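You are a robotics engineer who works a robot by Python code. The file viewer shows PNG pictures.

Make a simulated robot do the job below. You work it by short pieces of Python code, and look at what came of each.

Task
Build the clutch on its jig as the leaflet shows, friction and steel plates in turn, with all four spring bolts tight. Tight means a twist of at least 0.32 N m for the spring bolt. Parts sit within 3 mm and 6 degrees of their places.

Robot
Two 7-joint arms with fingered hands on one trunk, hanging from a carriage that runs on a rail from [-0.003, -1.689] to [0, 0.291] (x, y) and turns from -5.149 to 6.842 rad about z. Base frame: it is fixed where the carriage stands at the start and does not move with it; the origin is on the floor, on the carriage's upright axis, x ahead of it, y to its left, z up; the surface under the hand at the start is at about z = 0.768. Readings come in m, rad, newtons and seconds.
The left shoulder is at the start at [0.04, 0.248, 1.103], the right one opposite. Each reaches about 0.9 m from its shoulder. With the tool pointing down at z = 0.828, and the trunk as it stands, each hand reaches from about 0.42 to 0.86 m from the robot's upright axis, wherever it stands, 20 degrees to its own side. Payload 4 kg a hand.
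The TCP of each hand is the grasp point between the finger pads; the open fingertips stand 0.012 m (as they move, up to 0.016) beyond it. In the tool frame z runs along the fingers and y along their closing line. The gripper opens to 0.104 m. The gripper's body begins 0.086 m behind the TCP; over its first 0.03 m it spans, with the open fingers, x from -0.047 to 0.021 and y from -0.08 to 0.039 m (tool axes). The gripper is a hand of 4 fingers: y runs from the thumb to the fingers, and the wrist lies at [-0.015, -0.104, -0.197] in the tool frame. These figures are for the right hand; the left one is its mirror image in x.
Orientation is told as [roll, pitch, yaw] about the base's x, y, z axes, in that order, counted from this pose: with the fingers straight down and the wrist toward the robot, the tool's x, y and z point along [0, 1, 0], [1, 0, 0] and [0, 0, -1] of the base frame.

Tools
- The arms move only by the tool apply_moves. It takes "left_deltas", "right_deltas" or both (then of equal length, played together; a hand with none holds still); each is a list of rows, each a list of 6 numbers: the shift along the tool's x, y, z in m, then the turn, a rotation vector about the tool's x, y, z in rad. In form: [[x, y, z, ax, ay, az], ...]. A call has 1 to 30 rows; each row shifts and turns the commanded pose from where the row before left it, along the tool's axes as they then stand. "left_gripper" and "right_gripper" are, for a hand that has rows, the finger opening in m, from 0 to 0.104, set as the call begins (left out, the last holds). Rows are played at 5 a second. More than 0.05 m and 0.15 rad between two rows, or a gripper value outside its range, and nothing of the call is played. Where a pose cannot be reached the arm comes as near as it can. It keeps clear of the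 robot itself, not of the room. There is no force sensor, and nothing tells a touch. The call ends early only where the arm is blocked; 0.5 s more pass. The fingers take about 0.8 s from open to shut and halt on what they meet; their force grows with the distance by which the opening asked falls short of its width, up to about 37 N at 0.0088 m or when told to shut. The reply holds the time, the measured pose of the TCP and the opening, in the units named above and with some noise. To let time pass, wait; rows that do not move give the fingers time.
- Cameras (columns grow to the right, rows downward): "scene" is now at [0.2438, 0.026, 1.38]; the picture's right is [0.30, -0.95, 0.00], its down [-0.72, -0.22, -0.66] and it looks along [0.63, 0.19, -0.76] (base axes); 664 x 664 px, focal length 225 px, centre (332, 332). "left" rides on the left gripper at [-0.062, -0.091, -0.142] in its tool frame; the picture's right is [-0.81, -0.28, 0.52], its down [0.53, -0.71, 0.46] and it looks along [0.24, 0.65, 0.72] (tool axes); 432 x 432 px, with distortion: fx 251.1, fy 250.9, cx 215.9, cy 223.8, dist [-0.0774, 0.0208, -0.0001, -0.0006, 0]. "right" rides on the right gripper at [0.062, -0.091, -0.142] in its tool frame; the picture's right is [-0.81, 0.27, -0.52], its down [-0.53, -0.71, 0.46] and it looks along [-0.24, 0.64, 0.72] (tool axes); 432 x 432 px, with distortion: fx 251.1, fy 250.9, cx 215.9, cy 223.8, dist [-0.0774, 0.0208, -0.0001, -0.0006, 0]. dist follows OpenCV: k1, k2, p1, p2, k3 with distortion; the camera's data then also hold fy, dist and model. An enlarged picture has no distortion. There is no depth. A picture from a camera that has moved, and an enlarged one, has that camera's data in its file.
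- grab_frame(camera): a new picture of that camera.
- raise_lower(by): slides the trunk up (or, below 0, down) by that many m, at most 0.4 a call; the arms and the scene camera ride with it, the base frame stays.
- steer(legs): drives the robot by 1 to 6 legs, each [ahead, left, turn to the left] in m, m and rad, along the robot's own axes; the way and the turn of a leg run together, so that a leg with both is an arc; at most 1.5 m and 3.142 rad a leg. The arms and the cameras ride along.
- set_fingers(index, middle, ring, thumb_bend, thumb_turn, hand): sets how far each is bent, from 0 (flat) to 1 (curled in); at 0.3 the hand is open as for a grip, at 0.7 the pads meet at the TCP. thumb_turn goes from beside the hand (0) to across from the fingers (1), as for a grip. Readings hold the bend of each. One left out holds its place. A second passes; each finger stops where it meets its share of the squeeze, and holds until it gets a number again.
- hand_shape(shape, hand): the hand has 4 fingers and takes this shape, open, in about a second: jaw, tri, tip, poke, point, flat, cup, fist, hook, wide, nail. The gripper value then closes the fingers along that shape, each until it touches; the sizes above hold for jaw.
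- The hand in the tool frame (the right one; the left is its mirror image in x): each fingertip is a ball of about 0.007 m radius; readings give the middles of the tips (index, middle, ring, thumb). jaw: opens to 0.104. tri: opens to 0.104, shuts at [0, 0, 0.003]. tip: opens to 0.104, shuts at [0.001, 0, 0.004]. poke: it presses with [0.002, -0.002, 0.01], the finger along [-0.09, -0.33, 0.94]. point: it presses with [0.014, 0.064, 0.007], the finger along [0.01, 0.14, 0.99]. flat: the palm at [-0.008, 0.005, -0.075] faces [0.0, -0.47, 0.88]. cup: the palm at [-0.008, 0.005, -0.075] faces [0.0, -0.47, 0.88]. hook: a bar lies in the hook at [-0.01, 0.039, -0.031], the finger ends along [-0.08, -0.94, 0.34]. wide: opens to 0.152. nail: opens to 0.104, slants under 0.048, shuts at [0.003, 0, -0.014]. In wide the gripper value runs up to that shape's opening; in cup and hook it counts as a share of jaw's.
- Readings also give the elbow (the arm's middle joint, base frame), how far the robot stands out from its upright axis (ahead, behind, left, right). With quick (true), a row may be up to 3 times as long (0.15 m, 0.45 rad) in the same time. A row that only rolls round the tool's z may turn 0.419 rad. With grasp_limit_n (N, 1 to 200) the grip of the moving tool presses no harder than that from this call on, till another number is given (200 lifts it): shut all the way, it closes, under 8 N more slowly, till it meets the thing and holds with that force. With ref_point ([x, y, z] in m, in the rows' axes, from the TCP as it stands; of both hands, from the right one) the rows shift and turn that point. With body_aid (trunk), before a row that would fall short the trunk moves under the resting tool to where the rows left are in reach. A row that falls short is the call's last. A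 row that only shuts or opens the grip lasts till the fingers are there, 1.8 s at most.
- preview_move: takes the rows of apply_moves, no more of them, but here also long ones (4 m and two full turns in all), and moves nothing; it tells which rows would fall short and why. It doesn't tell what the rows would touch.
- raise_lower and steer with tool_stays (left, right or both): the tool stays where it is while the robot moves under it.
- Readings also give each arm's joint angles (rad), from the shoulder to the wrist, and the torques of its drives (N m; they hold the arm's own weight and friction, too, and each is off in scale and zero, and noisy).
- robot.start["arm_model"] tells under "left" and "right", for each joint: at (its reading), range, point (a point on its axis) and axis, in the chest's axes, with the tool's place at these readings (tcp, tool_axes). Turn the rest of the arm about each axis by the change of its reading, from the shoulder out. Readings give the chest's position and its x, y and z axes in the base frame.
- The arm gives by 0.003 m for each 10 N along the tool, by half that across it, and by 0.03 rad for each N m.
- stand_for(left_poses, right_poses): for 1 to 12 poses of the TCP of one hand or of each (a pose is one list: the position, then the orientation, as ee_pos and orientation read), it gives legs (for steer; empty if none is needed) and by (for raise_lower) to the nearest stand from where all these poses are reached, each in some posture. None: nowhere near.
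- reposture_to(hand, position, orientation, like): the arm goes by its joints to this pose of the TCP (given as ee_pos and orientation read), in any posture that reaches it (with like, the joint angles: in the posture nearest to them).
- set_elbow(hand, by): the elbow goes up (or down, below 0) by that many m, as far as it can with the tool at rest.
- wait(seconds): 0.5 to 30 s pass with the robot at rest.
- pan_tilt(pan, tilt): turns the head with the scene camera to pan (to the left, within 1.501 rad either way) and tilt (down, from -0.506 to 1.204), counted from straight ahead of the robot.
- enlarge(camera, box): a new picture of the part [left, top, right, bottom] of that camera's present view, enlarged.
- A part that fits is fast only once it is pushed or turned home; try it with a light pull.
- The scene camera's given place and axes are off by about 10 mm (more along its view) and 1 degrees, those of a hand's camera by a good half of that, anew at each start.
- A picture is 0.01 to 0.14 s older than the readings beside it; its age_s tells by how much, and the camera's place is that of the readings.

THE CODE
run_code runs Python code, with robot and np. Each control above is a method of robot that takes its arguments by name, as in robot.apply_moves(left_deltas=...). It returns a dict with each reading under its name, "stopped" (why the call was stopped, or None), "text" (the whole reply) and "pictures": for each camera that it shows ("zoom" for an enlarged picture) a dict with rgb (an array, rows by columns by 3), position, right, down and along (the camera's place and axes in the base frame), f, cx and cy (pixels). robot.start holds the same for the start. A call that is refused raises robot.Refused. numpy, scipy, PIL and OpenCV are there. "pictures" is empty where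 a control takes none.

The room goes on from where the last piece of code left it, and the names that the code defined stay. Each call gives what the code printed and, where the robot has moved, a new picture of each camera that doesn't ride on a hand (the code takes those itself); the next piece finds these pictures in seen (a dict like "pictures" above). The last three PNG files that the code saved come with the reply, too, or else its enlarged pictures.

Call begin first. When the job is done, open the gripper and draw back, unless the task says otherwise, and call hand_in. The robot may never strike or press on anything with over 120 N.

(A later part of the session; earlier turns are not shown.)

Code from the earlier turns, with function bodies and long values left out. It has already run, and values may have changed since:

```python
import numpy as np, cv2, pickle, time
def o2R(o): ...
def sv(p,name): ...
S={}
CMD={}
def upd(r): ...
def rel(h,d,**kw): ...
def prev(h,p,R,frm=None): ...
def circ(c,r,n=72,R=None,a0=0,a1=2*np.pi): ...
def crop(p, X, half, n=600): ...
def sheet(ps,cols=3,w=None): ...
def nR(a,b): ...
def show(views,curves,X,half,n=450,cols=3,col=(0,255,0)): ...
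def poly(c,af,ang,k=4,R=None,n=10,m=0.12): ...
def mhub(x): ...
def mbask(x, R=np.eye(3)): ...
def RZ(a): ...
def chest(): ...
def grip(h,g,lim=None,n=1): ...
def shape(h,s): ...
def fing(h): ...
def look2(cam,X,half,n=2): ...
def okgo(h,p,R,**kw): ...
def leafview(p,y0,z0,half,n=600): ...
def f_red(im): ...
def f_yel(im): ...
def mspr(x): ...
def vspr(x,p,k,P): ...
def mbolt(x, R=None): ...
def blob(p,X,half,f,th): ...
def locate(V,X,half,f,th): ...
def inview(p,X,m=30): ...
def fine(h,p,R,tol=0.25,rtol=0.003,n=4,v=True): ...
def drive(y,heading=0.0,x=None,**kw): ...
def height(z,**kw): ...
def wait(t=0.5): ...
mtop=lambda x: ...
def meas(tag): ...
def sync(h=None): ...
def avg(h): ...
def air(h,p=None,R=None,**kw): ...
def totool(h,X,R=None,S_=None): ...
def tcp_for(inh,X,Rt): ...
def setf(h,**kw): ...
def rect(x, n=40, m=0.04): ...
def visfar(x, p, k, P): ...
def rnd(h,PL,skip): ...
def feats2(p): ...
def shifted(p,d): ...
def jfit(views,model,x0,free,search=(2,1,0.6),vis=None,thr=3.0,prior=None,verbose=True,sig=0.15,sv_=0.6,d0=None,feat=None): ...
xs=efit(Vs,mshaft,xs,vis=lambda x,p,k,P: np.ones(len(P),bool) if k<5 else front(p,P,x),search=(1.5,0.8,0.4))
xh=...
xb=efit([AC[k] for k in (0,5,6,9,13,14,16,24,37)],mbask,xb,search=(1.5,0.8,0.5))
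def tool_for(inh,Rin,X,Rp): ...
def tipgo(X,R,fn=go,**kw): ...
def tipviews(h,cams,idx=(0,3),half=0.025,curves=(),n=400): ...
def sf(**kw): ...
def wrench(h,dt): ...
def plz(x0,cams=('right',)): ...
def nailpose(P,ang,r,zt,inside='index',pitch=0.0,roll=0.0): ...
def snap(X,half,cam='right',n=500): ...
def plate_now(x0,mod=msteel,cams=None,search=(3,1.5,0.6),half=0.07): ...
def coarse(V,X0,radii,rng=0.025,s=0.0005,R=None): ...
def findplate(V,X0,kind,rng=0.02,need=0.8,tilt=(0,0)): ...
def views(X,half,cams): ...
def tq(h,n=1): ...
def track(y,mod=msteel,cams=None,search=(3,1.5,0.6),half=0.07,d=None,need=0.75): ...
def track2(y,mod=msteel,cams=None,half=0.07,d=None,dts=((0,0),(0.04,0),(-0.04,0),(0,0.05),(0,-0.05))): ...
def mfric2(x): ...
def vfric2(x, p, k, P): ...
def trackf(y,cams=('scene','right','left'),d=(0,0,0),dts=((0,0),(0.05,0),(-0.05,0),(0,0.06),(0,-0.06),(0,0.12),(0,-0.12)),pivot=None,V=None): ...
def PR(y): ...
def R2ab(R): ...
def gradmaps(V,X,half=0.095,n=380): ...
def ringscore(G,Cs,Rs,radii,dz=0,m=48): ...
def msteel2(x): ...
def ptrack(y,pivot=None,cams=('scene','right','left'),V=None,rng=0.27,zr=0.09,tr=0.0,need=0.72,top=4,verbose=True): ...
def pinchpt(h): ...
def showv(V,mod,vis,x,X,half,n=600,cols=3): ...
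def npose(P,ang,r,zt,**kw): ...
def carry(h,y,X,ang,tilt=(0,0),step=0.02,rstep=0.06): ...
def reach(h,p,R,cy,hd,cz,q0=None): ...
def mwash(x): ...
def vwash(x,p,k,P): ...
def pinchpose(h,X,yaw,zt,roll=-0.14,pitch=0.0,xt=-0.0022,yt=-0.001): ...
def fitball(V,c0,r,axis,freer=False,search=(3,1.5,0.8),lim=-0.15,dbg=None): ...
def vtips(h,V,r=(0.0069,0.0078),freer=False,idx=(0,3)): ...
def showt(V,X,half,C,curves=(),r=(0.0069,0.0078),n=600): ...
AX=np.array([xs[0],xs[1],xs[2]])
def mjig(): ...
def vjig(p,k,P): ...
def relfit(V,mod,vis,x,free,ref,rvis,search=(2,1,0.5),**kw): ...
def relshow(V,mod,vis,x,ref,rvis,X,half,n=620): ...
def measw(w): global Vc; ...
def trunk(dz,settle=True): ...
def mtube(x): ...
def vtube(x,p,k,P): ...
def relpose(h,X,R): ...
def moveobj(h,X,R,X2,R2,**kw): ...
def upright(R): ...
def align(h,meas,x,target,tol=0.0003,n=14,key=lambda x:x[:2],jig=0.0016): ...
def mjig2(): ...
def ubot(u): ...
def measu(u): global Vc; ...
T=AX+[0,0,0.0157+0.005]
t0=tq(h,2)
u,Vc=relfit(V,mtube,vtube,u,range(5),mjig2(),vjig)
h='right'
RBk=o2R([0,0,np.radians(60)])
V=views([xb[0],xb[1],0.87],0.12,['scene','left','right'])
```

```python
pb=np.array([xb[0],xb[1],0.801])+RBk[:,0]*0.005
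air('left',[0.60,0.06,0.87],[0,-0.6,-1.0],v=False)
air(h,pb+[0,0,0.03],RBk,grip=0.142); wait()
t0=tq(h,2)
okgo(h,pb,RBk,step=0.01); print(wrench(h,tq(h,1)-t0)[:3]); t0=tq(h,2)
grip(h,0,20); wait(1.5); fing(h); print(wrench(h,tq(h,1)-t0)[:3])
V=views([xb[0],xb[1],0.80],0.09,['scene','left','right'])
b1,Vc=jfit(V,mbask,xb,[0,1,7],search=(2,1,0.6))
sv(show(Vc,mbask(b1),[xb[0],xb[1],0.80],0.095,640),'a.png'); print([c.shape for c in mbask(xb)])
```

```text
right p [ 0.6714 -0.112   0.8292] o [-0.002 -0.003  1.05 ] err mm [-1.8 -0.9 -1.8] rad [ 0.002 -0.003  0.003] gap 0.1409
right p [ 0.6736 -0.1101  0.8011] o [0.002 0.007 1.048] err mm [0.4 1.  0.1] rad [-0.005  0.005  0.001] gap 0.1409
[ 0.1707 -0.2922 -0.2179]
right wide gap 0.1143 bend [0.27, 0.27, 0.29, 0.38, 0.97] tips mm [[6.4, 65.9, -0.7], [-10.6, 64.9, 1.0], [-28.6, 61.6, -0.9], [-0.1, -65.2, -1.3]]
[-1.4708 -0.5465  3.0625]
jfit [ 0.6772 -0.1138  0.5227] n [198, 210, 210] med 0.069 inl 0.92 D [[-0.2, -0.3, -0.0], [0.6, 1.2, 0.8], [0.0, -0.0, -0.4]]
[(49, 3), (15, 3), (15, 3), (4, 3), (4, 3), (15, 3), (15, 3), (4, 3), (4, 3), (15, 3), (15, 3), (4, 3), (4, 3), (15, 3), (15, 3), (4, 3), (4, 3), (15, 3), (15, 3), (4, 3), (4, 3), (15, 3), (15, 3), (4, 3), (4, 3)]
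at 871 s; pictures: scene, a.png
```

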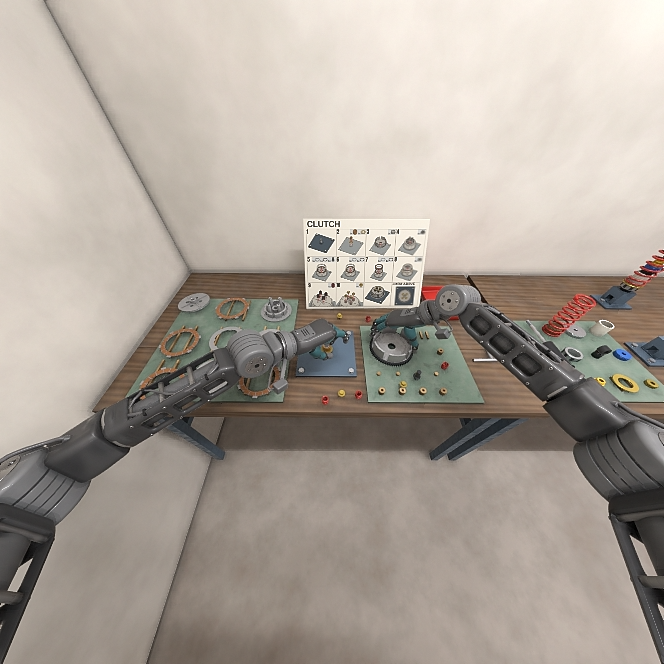

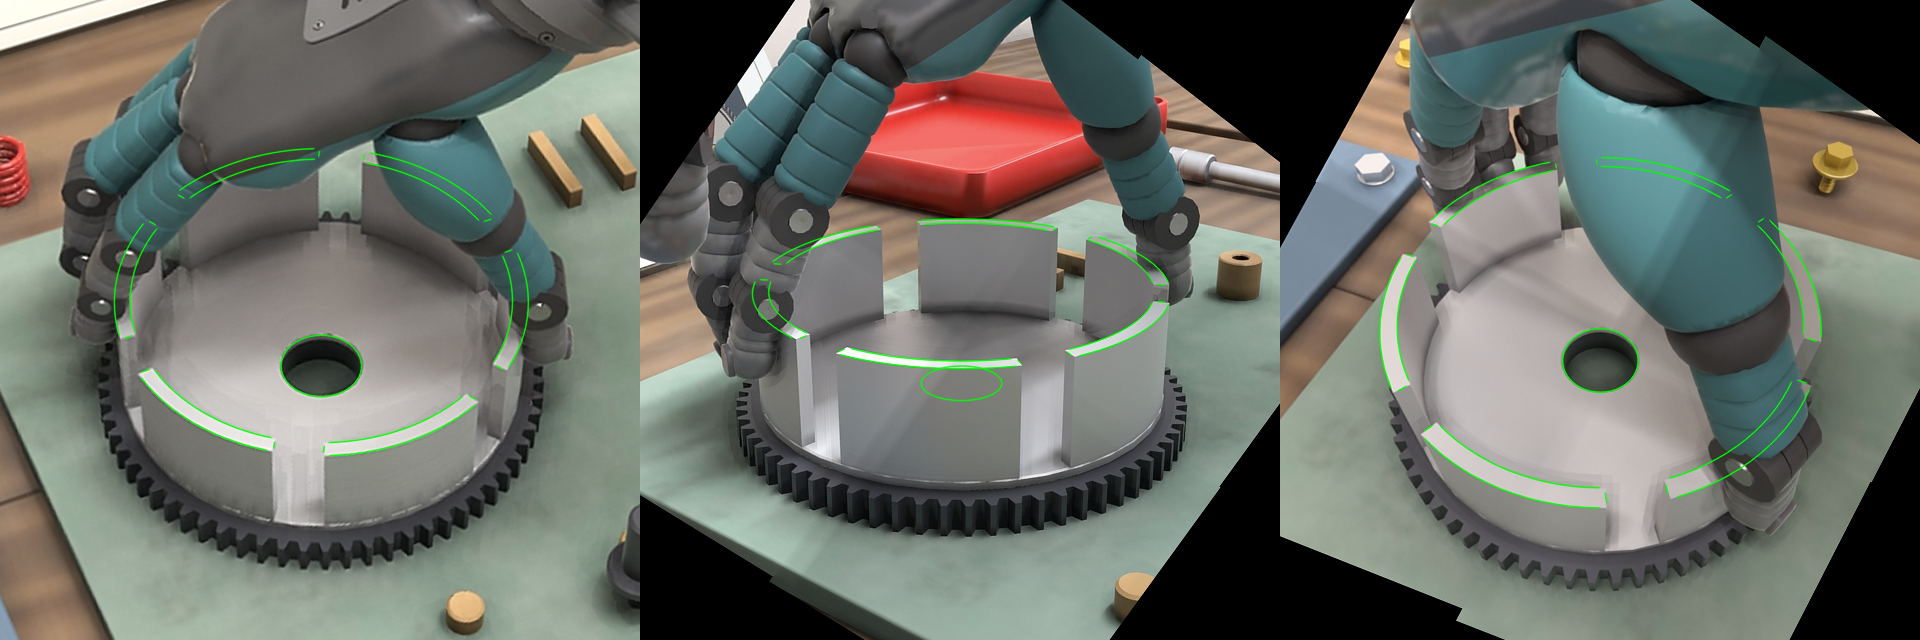

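```python
code='''
def mb6(x): # cx cy zrim a b ang
    C=mbask(np.array([0,0,-0.0326,0.0122,0,0.0606,0.056,0,0.0069])); R=nR(x[3],x[4])@RZ(x[5])
    return [P@R.T+np.array(x[:3]) for P in C]
def vb6(x,p,k,P):
    if k>0: return np.ones(len(P),bool)
    # floor bore: hidden behind the near wall in flat views
    v=p['position']-P; s=0.0326/v[:,2]; Q=P+v*s[:,None]
    return np.linalg.norm(Q[:,:2]-np.array(x[:2]),axis=1)<0.055
'''
open('lib22.py','w').write(code); exec(code)
bk=np.array([b1[0],b1[1],0.812,0,0,b1[7]])
print(np.abs(np.vstack(mb6(bk))-np.vstack(mbask(b1))).max())
trunk(0.012); wait(1.0); print(wrench(h,tq(h,2)-t0)[:3]); fing(h)
bk[2]+=0.010
V=views(bk[:3]-[0,0,0.012],0.09,['scene','left','right'])
bk,Vc=jfit(V,mb6,bk,range(6),search=(3,2,1,0.6),vis=vb6)
sv(showv(Vc,mb6,vb6,bk,bk[:3]-[0,0,0.012],0.095,640),'a.png')
```

```text
0.006306427264746839
[-1.532  -0.3916 -5.1964]
right wide gap 0.1128 bend [0.28, 0.27, 0.3, 0.17, 0.97] tips mm [[6.4, 63.1, -0.3], [-10.9, 64.5, 2.4], [-27.2, 59.6, 0.0], [1.3, -66.6, -2.5]]
jfit [ 0.6762 -0.1141  0.8203  0.0018  0.0067  0.5138] n [195, 205, 214] med 0.051 inl 0.91 D [[0.1, 0.2, -0.0], [-0.1, -0.6, 0.3], [-0.1, -0.0, -0.2]]
at 874 s; pictures: scene, a.png
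```

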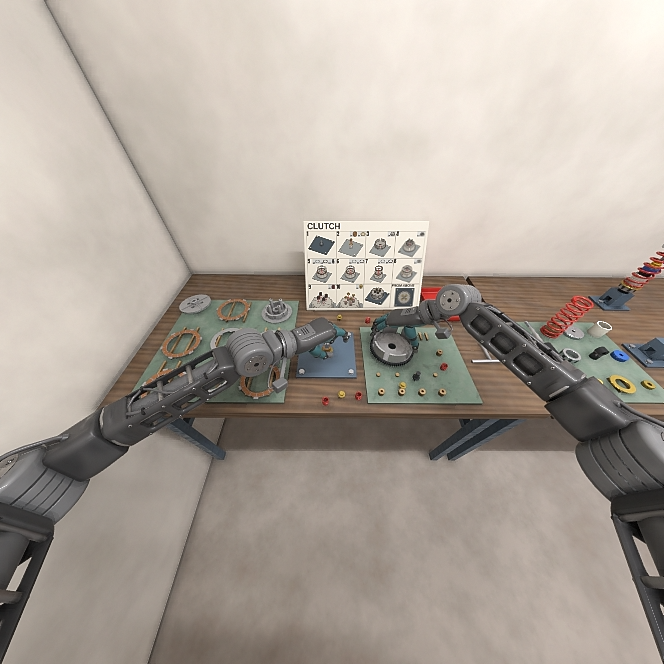

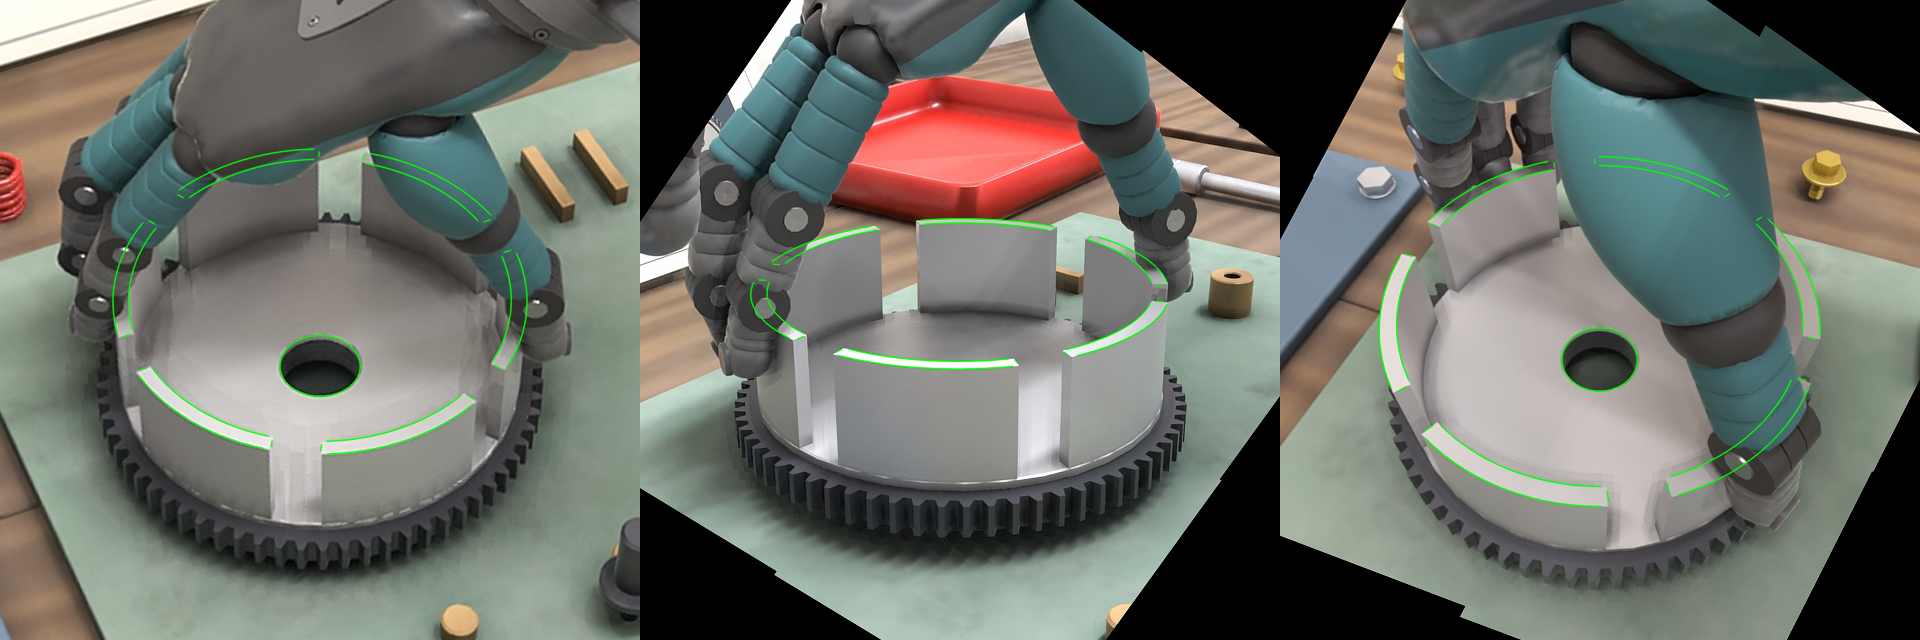

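```python
air('left',[0.60,0.215,0.885],[0,-0.5,-0.95])
sync(h)
rel(h,[0,0,0.052],step=0.013); bk[2]+=0.052
T=np.array([AX[0],AX[1],0.8725])
moveobj(h,bk[:3],PR(bk),T,RZ(np.radians(30)),step=0.015); wait(1.0); fing(h)
bk[:]=[*T,0,0,np.radians(30)]
V=views(bk[:3]-[0,0,0.025],0.09,['scene','left','right'])
bk,Vc=jfit(V,mb6,bk,range(6),search=(3,2,1,0.6),vis=vb6); print((bk[:2]-AX[:2])*1000)
sv(showv(Vc,mb6,vb6,bk,bk[:3]-[0,0,0.035],0.1,640),'a.png')
```

```text
left p [0.5996 0.2151 0.8853] o [-0.002 -0.498 -0.951] err mm [-0.4  0.1  0.3] rad [ 0.001  0.003 -0.002] gap 0.0396
right p [ 0.6732 -0.1121  0.8645] o [0.004 0.005 1.042] err mm [ 0.6 -1.7  0.3] rad [ 0.001  0.002 -0.002] gap 0.1121
right p [0.6619 0.0905 0.8666] o [-0.003  0.002  1.051] err mm [-0.1 -2.3  2.2] rad [ 0.002  0.001 -0.003] gap 0.1132
right wide gap 0.1132 bend [0.27, 0.28, 0.3, 0.14, 0.97] tips mm [[6.3, 64.8, 0.1], [-10.7, 64.4, 2.9], [-26.5, 59.4, 1.3], [-0.2, -66.2, -3.0]]
jfit [0.6661 0.0883 0.8733 0.0039 0.0204 0.5238] n [236, 201, 210] med 0.058 inl 0.90 D [[-0.0, 0.1, 0.0], [0.2, -0.4, 0.6], [-0.0, -0.1, -0.7]]
[ 0.5197 -0.8103]
at 882 s; pictures: scene, a.png
```

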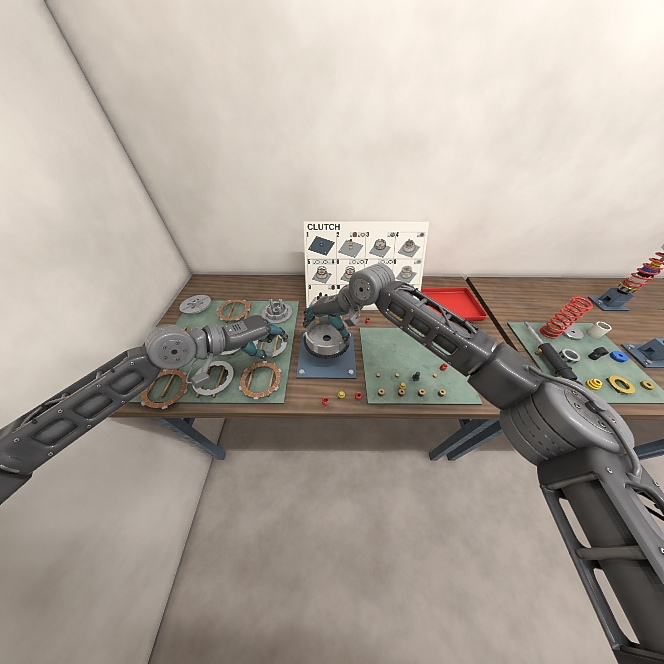

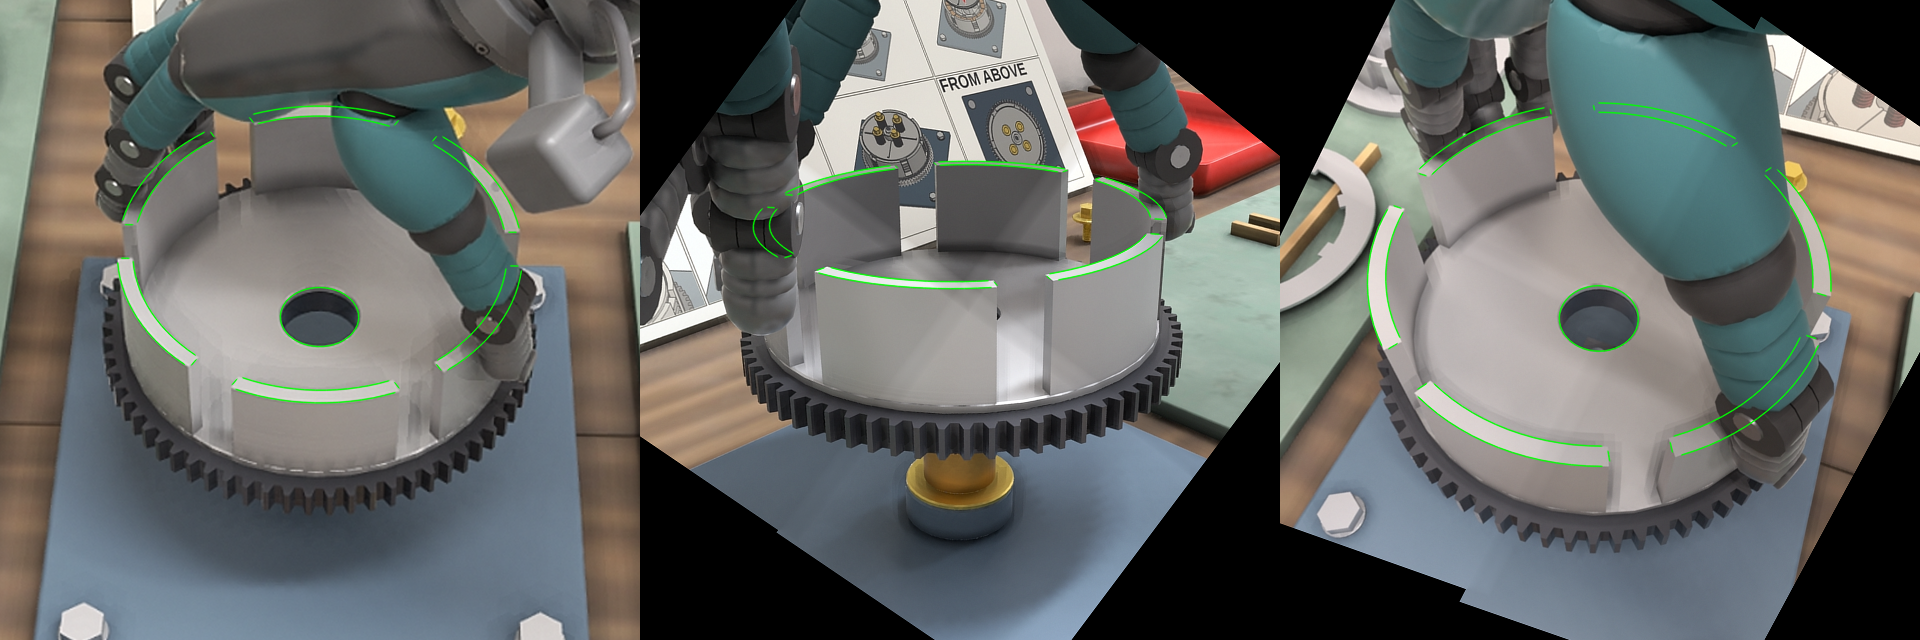

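```python
T=np.array([AX[0],AX[1],0.8465]); t0=tq(h,2)
moveobj(h,bk[:3],PR(bk),T,RZ(np.radians(30)),step=0.007); wait(); bk[:]=[*T,0,0,np.radians(30)]
air('left',[0.585,0.20,0.895],[0,-0.3,-0.85]); wait()
def mjig3(): return poly(AX,xs[3],xs[4],4,None,14,0.12)+[circ(AX,xs[5],30)]
vall=lambda p,k,P:np.ones(len(P),bool)
def bbot(b): return (b[:3]-nR(b[3],b[4])[:,2]*0.044)[:2]
def measb(b):
    global Vc
    V=views(b[:3]-[0,0,0.015],0.075,['scene','left','right'])
    b,Vc=relfit(V,mb6,vb6,b,range(6),mjig3(),vall,verbose=False); print('bottom off mm',((bbot(b)-AX[:2])*1000).round(2),'rim %.4f'%b[2],'tilt',b[3:5].round(3),'ang %.1f'%np.degrees(b[5]),'inl %.2f'%jfit.inl); return b
bk=measb(bk); print(jfit.D*1000,wrench(h,tq(h,1)-t0)[:3])
sv(relshow(Vc,mb6,vb6,bk,mjig3(),vall,AX,0.08),'a.png')
sv(relshow(Vc,mb6,vb6,bk,mjig3(),vall,AX,0.02,400),'b.png')
```

```text
right p [0.6613 0.0916 0.8388] o [-0.027 -0.002  1.056] err mm [-0.4 -1.9  1.3] rad [-0.003 -0.002  0.002] gap 0.1118
left p [0.5851 0.2012 0.8948] o [ 0.    -0.304 -0.855] err mm [ 0.1  1.2 -0.2] rad [-0.003 -0.003 -0.005] gap 0.0396
bottom off mm [-1.17 -0.84] rim 0.8463 tilt [0.003 0.003] ang 29.9 inl 0.93
[[ 0.018  -0.0519  0.0636]
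 [ 0.1408 -0.0357  0.5636]
 [ 1.4791 -0.1556 -0.752 ]] [ 0.031  -0.5735 -0.0082]
at 887 s; pictures: scene, a.png, b.png
```

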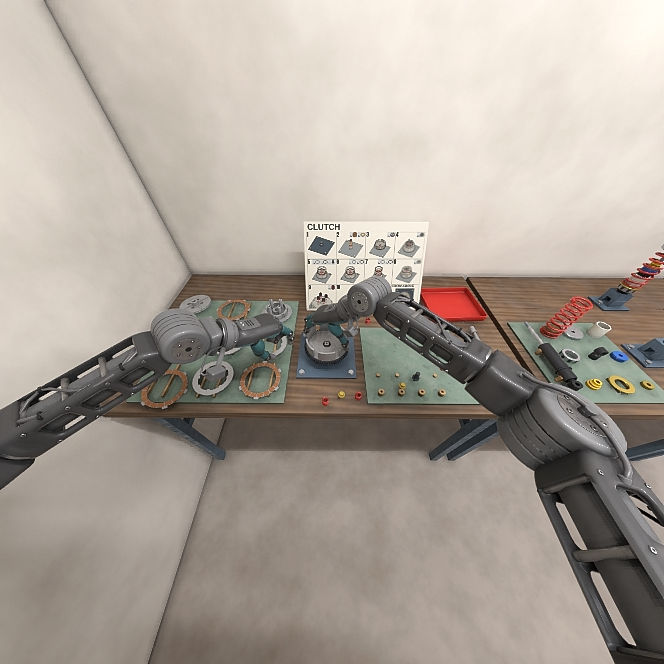

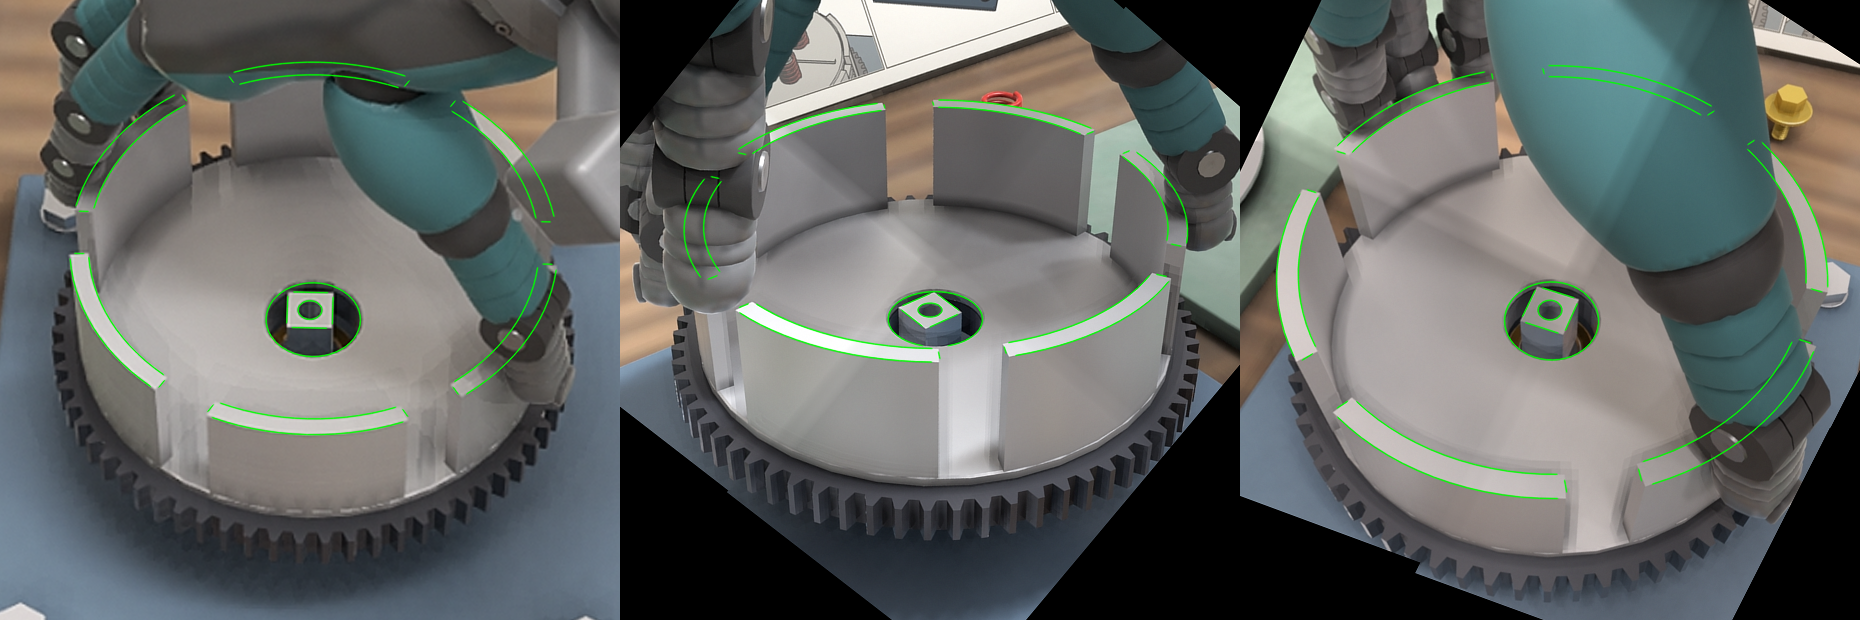

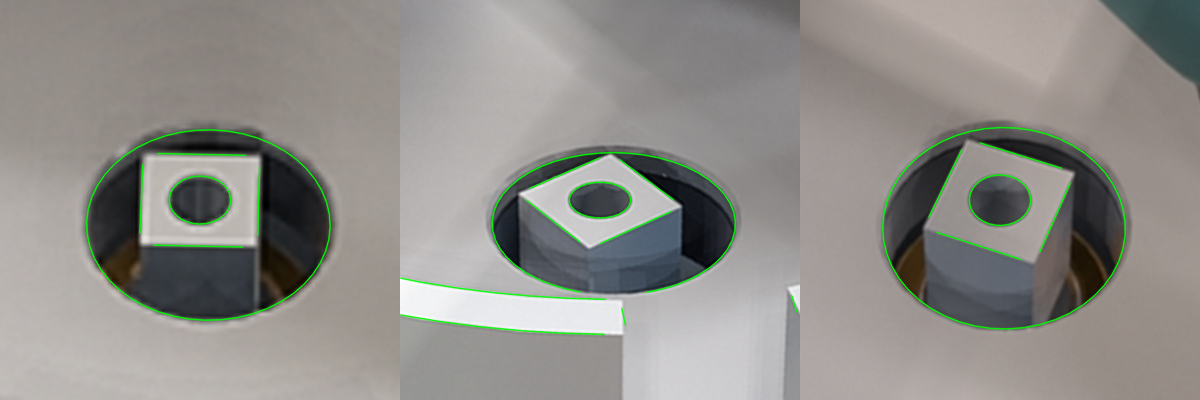

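```python
bk=align(h,measb,bk,AX,tol=0.0003,key=bbot,jig=0.0015)
t0=tq(h,2)
for dz in(-0.003,-0.003,-0.003,-0.004):
    trunk(dz); bk[2]+=dz; bk=measb(bk); F=wrench(h,tq(h,1)-t0)[:3]; print(F)
    if F[2]>2 or np.abs(bk[3:5]).max()>0.04: break
sv(relshow(Vc,mb6,vb6,bk,mjig3(),vall,AX,0.08),'a.png'); fing(h)
```

```text
bottom off mm [0.69 0.59] rim 0.8483 tilt [0.002 0.006] ang 30.0 inl 0.94
bottom off mm [-0.1   0.54] rim 0.8466 tilt [0.002 0.006] ang 30.0 inl 0.94
bottom off mm [0.57 0.16] rim 0.8480 tilt [-0.006 -0.004] ang 30.1 inl 0.95
bottom off mm [0.71 0.14] rim 0.8463 tilt [-0.006 -0.003] ang 30.1 inl 0.95
bottom off mm [ 0.01 -0.  ] rim 0.8482 tilt [-0.006 -0.004] ang 30.1 inl 0.95
aligned after 5 e mm [ 0.01 -0.  ]
bottom off mm [ 0.29 -0.16] rim 0.8453 tilt [-0.007 -0.004] ang 30.1 inl 0.96
[-0.1699  0.4742  0.283 ]
bottom off mm [ 0.46 -0.14] rim 0.8423 tilt [-0.006 -0.004] ang 30.1 inl 0.93
[0.2087 0.4389 0.1199]
bottom off mm [-0.18 -0.21] rim 0.8390 tilt [-0.007 -0.004] ang 30.0 inl 0.95
[-0.1163  0.3036  0.0406]
bottom off mm [ 0.37 -0.33] rim 0.8352 tilt [-0.007 -0.003] ang 30.0 inl 0.93
[ 0.0775  0.2251 -0.22  ]
right wide gap 0.1129 bend [0.27, 0.28, 0.3, 0.14, 0.97] tips mm [[6.1, 64.8, 0.1], [-10.9, 62.8, 2.7], [-27.1, 59.0, 0.5], [0.1, -65.9, -1.9]]
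at 900 s; pictures: scene, a.png
```

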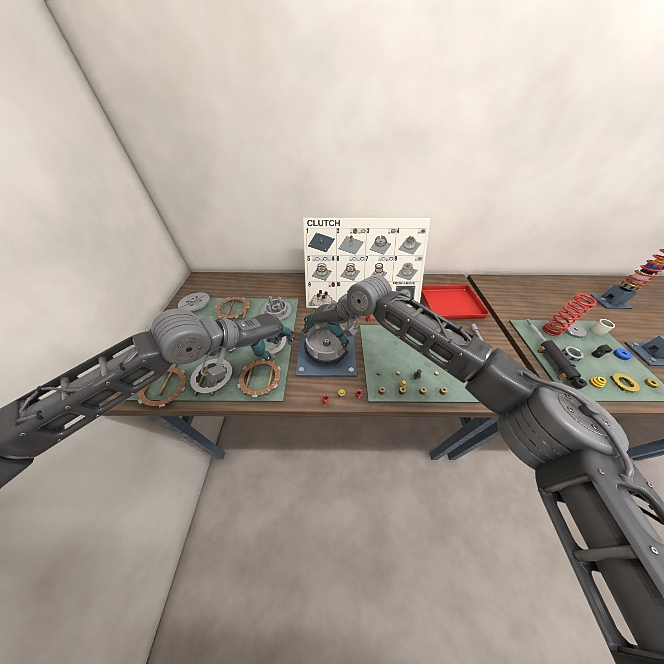

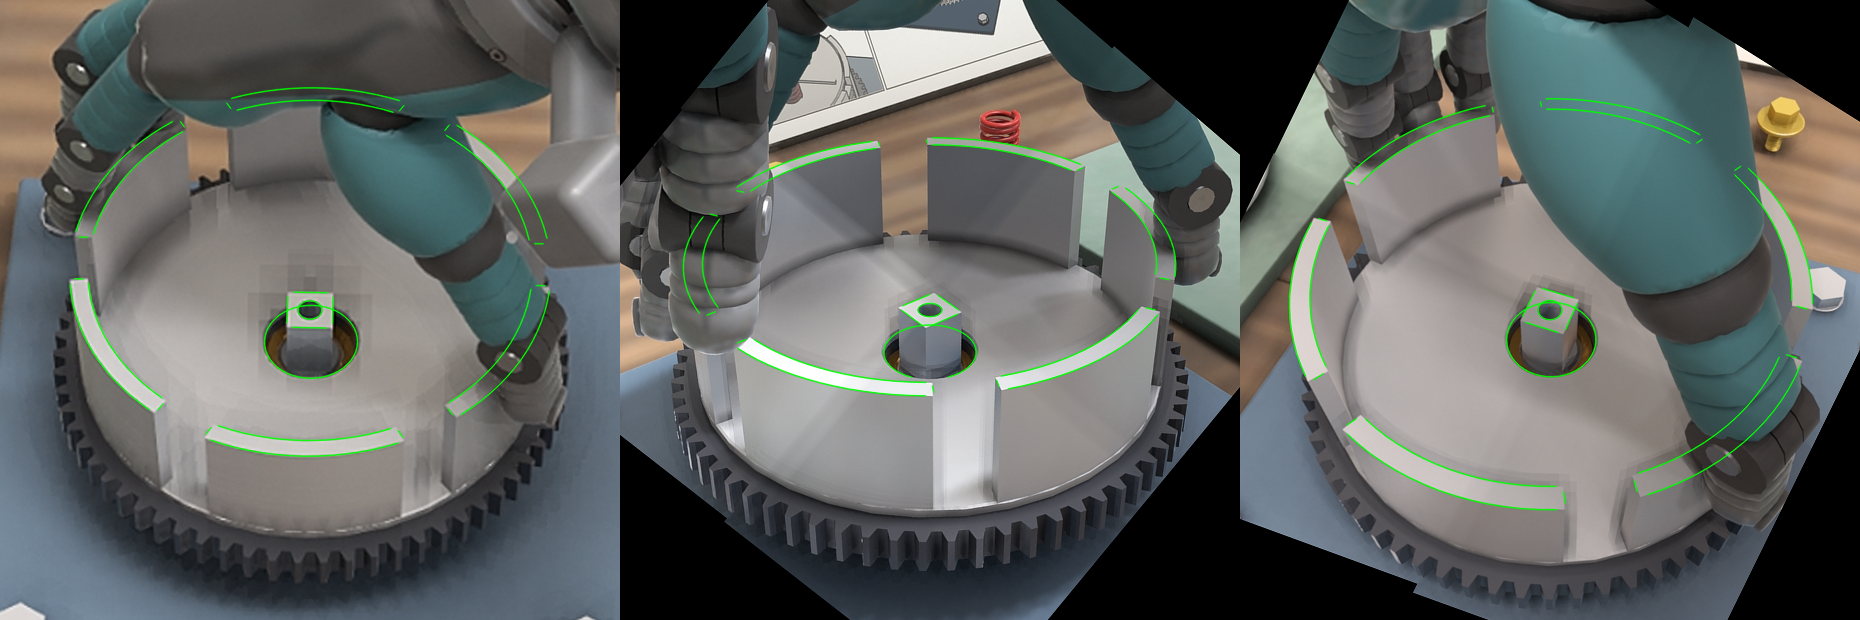

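```python
for dz in(-0.005,-0.004,-0.002,-0.002,-0.002):
    trunk(dz); F=wrench(h,tq(h,2)-t0)[:3]; print(F)
    if F[2]>4: break
bk[2]=0.8255; bk=measb(bk)
if bk[2]<0.8275:
    grip(h,0.145,200); wait(); trunk(0.04); sync()
    air(h,[0.64,-0.02,0.90],[0,-0.2,0.95]); wait()
    bk=measb(bk)
sv(relshow(Vc,mb6,vb6,bk,mjig3(),vall,AX,0.08),'a.png'); print(S['chest position'])
```

```text
[-0.2591  0.1128  0.4365]
[-0.219   0.2934  0.7446]
[1.5905 1.4112 3.2664]
[1.1451 1.3413 7.6505]
bottom off mm [ 0.62 -0.32] rim 0.8260 tilt [-0.003  0.   ] ang 30.0 inl 0.92
right p [ 0.6389 -0.0187  0.8994] o [ 0.004 -0.204  0.952] err mm [-1.1  1.3 -0.6] rad [0.006 0.001 0.003] gap 0.1451
bottom off mm [ 0.61 -0.18] rim 0.8260 tilt [ 0.001 -0.001] ang 30.1 inl 0.97
[0.0007, 0.0807, 1.0798]
at 915 s; pictures: scene, a.png
```

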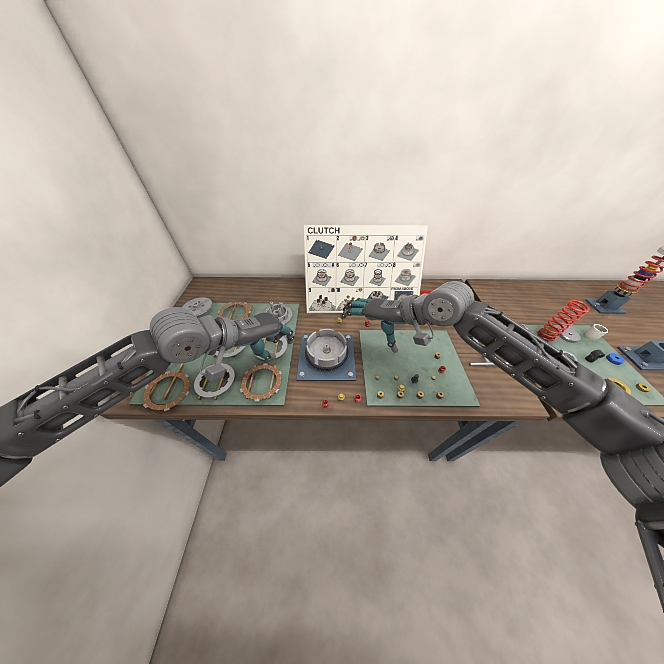

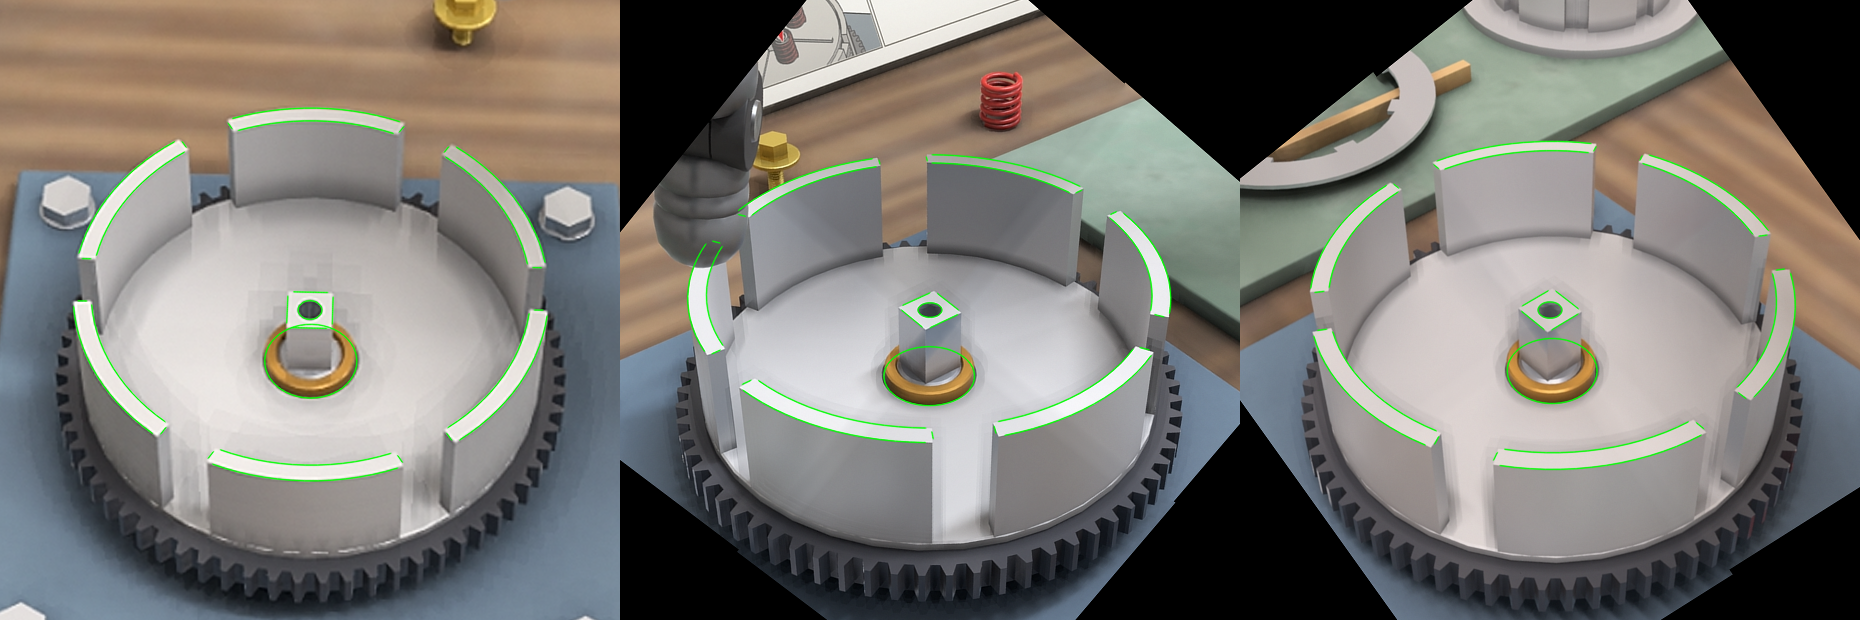

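```python
BK=bk.copy()
shape('right','tip'); grip('right',0.03,200)
h='left'; shape(h,'tri'); grip(h,0.075,200); wait(); fing(h)
air(h,[0.68,0.26,0.90],[0,0,-0.785])
air('right',[0.62,0.0,0.90],[0,-0.4,0.95])
trunk(-0.015)
drive(chest()[0][1],-0.45,tool_stays='both'); upd(robot.pan_tilt(pan=0.6,tilt=0.85))
RH=o2R([0,0,-np.pi/4]); ph=np.array([xh[0],xh[1],0.8115])
air(h,[0.80,0.27,0.885],RH); air(h,ph+[0,0,0.06],RH); air(h,ph+[0,0,0.022],RH)
print(prev('right',[0.66,0.15,0.89],[0,-0.6,0.7]))
air('right',[0.66,0.15,0.89],[0,-0.6,0.7]); wait()
V=views([xh[0],xh[1],0.80],0.075,['scene','right','left'])
hb,Vc=jfit(V,mhub,xh,[0,1,4,5],search=(2,1,0.6))
C=vtips(h,Vc,(0.0073,0.0073,0.0082),idx=(0,1,3))
sv(showt(Vc,[xh[0],xh[1],0.80],0.08,C,mhub(hb),(0.0073,0.0073,0.0082),n=640),'a.png'); print(S['left_joint angles'],[c.shape for c in mhub(xh)])
```

```text
left tri gap 0.0742 bend [0.41, 0.41, 0.95, 0.41, 0.99] tips mm [[-9.7, 44.1, 4.0], [8.6, 44.6, 4.8], [24.4, -7.1, -56.0], [-0.8, -46.6, 2.3]]
left p [0.6794 0.26   0.899 ] o [-0.001  0.005 -0.782] err mm [-0.6  0.  -1. ] rad [0.003 0.004 0.003] gap 0.0744
right p [0.6197 0.0017 0.8996] o [-0.006 -0.404  0.953] err mm [-0.3  1.7 -0.4] rad [ 0.    -0.007  0.001] gap 0.0299
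chest [0.0004, 0.0813, 1.0703] hd -0.449 elbows [0.3336, 0.5538, 1.0603] [0.2141, -0.2974, 0.9902]
left p [0.7999 0.2712 0.8842] o [-0.004 -0.004 -0.788] err mm [-0.1  1.2 -0.8] rad [-0.006  0.    -0.003] gap 0.0744
left p [0.844  0.2735 0.8703] o [-0.004  0.006 -0.78 ] err mm [ 0.  -0.4 -1.2] rad [0.001 0.007 0.005] gap 0.0744
left p [0.8441 0.2745 0.8334] o [-0.002  0.004 -0.78 ] err mm [ 0.1  0.6 -0.1] rad [0.001 0.004 0.005] gap 0.0744
every row is in reach
right fingertips at the last pose, as now bent (base frame): [[0.676, 0.162, 0.899], [0.643, 0.123, 0.926], [0.648, 0.106, 0.931], [0.647, 0.138, 0.874]]
right p [0.6596 0.1501 0.8913] o [-0.001 -0.599  0.699] err mm [-0.4  0.1  1.3] rad [-0.001  0.    -0.002] gap 0.0299
jfit [ 0.8433  0.2741 -0.7873  0.003 ] n [515, 457, 503] med 0.069 inl 0.86 D [[-0.2, 0.0, -0.1], [0.1, 0.0, -0.8], [0.7, -0.1, 0.6]]
tip 0 [0.8701 0.2368 0.8306] d tool mm [ 0.3 -0.3 -1.9] r 0.0073 inl 0.77
tip 1 [0.883  0.2496 0.8296] d tool mm [ 0.1 -0.6 -1.6] r 0.0073 inl 0.87
tip 3 [0.8118 0.3072 0.8316] d tool mm [ 0.5 -0.5 -0.9] r 0.0082 inl 0.74
[1.26, 0.965, -1.072, 0.845, 1.613, -1.075, -0.578] [(17, 3), (21, 3), (17, 3), (21, 3), (17, 3), (21, 3), (17, 3), (21, 3), (91, 3), (91, 3), (91, 3), (91, 3), (41, 3), (10, 3), (10, 3), (10, 3), (10, 3)]
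at 936 s; pictures: scene, a.png
```

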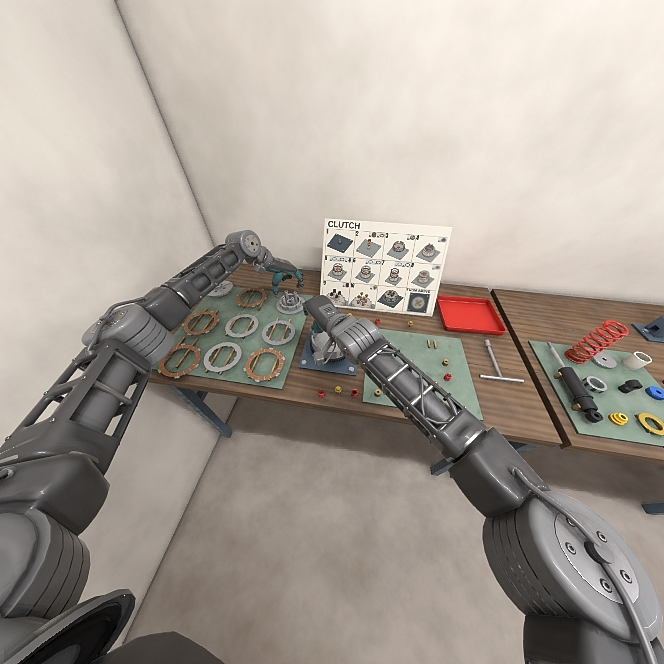

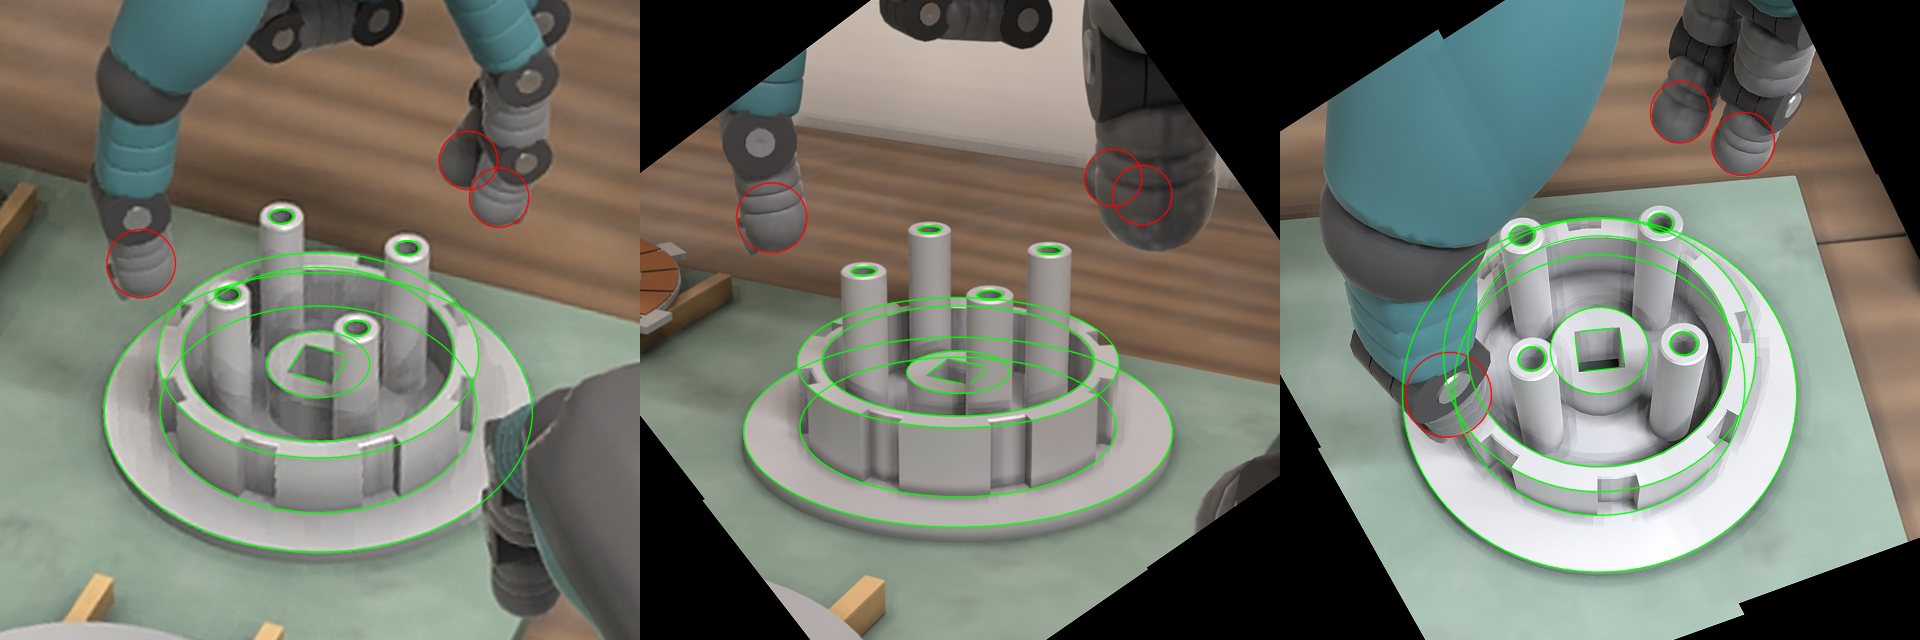

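```python
code='''
def mh6(x): # cx cy zpost a b ang
    y=xh.copy(); y[:2]=0; y[4]=-np.pi/4; y[5]=0.0029
    y=np.array(y); C=mhub(y); R=nR(x[3],x[4])@RZ(x[5]); o=np.array([0,0,xh[2]])
    return [(P-o)@R.T+np.array(x[:3]) for P in C]
'''
open('lib23.py','w').write(code); exec(code)
print([ (c.mean(0).round(4).tolist(), round(np.linalg.norm(c[0]-c.mean(0)),4)) for c in mh6([0,0,0,0,0,0])])
print(mh6([0,0,0,0,0,0])[13][[0,-1]],mhub(hb)[13][[0,-1]]-[hb[0],hb[1],0])
okgo(h,CMD[h][0]+[-0.0008,-0.0006,-0.0225],None,step=0.008); t0=tq(h,2)
grip(h,0,15); wait(1.5); fing(h); print(wrench(h,tq(h,1)-t0)[:3])
trunk(0.012); wait(1.5); print(wrench(h,tq(h,2)-t0)[:3]); fing(h)
hu=np.array([hb[0],hb[1],0.816+0.011,0,0,0])
V=views(hu[:3]-[0,0,0.02],0.075,['scene','right','left'])
hu,Vc=jfit(V,mh6,hu,range(6),search=(3,2,1,0.6))
sv(show(Vc,mh6(hu),hu[:3]-[0,0,0.02],0.075,640),'a.png')
```

```text
[([0.0172, -0.017, 0.0], np.float64(0.0028)), ([0.0171, -0.017, 0.0], np.float64(0.0028)), ([0.0172, 0.017, 0.0], np.float64(0.0028)), ([0.0171, 0.017, 0.0], np.float64(0.0028)), ([-0.0168, 0.017, 0.0], np.float64(0.0028)), ([-0.0168, 0.017, 0.0], np.float64(0.0028)), ([-0.0168, -0.017, 0.0], np.float64(0.0028)), ([-0.0168, -0.017, 0.0], np.float64(0.0028)), ([0.0006, -0.0, -0.0438], np.float64(0.0539)), ([0.0004, 0.0, -0.0258], np.float64(0.0399)), ([0.0004, -0.0, -0.0258], np.float64(0.0338)), ([0.0004, 0.0, -0.0438], np.float64(0.0399)), ([0.0003, -0.0, -0.0299], np.float64(0.0127)), ([0.0, 0.006, -0.0299], np.float64(0.0046)), ([-0.006, 0.0, -0.0299], np.float64(0.0046)), ([-0.0, -0.006, -0.0299], np.float64(0.0046)), ([0.006, -0.0, -0.0299], np.float64(0.0046))]
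[[ 0.0046  0.006  -0.0299]
 [-0.0046  0.006  -0.0299]] [[ 0.0046  0.006   0.7861]
 [-0.0046  0.006   0.7861]]
left p [0.8439 0.274  0.81  ] o [ 0.001  0.005 -0.778] err mm [ 0.7  0.5 -1. ] rad [0.004 0.002 0.006] gap 0.0744
left tri gap 0.0134 bend [0.68, 0.7, 1.0, 0.65, 1.0] tips mm [[-7.3, 10.4, 2.3], [9.1, 8.1, 2.0], [25.9, -3.9, -66.2], [-0.4, -9.4, 1.0]]
[ 0.4876 -0.9605  1.6744]
[ 0.1267 -0.0015 -1.0656]
left tri gap 0.0029 bend [0.7, 0.7, 1.0, 0.68, 1.0] tips mm [[-8.8, 7.0, 4.6], [8.2, 6.0, 4.3], [25.9, -3.9, -66.2], [-2.3, -6.9, 1.6]]
jfit [ 0.8439  0.2739  0.8267  0.0071 -0.0051 -0.0188] n [306, 240, 281] med 0.314 inl 0.49 D [[0.1, -0.1, 0.1], [-0.1, 0.1, -0.2], [-0.4, 0.4, -0.2]]
at 945 s; pictures: scene, a.png
```

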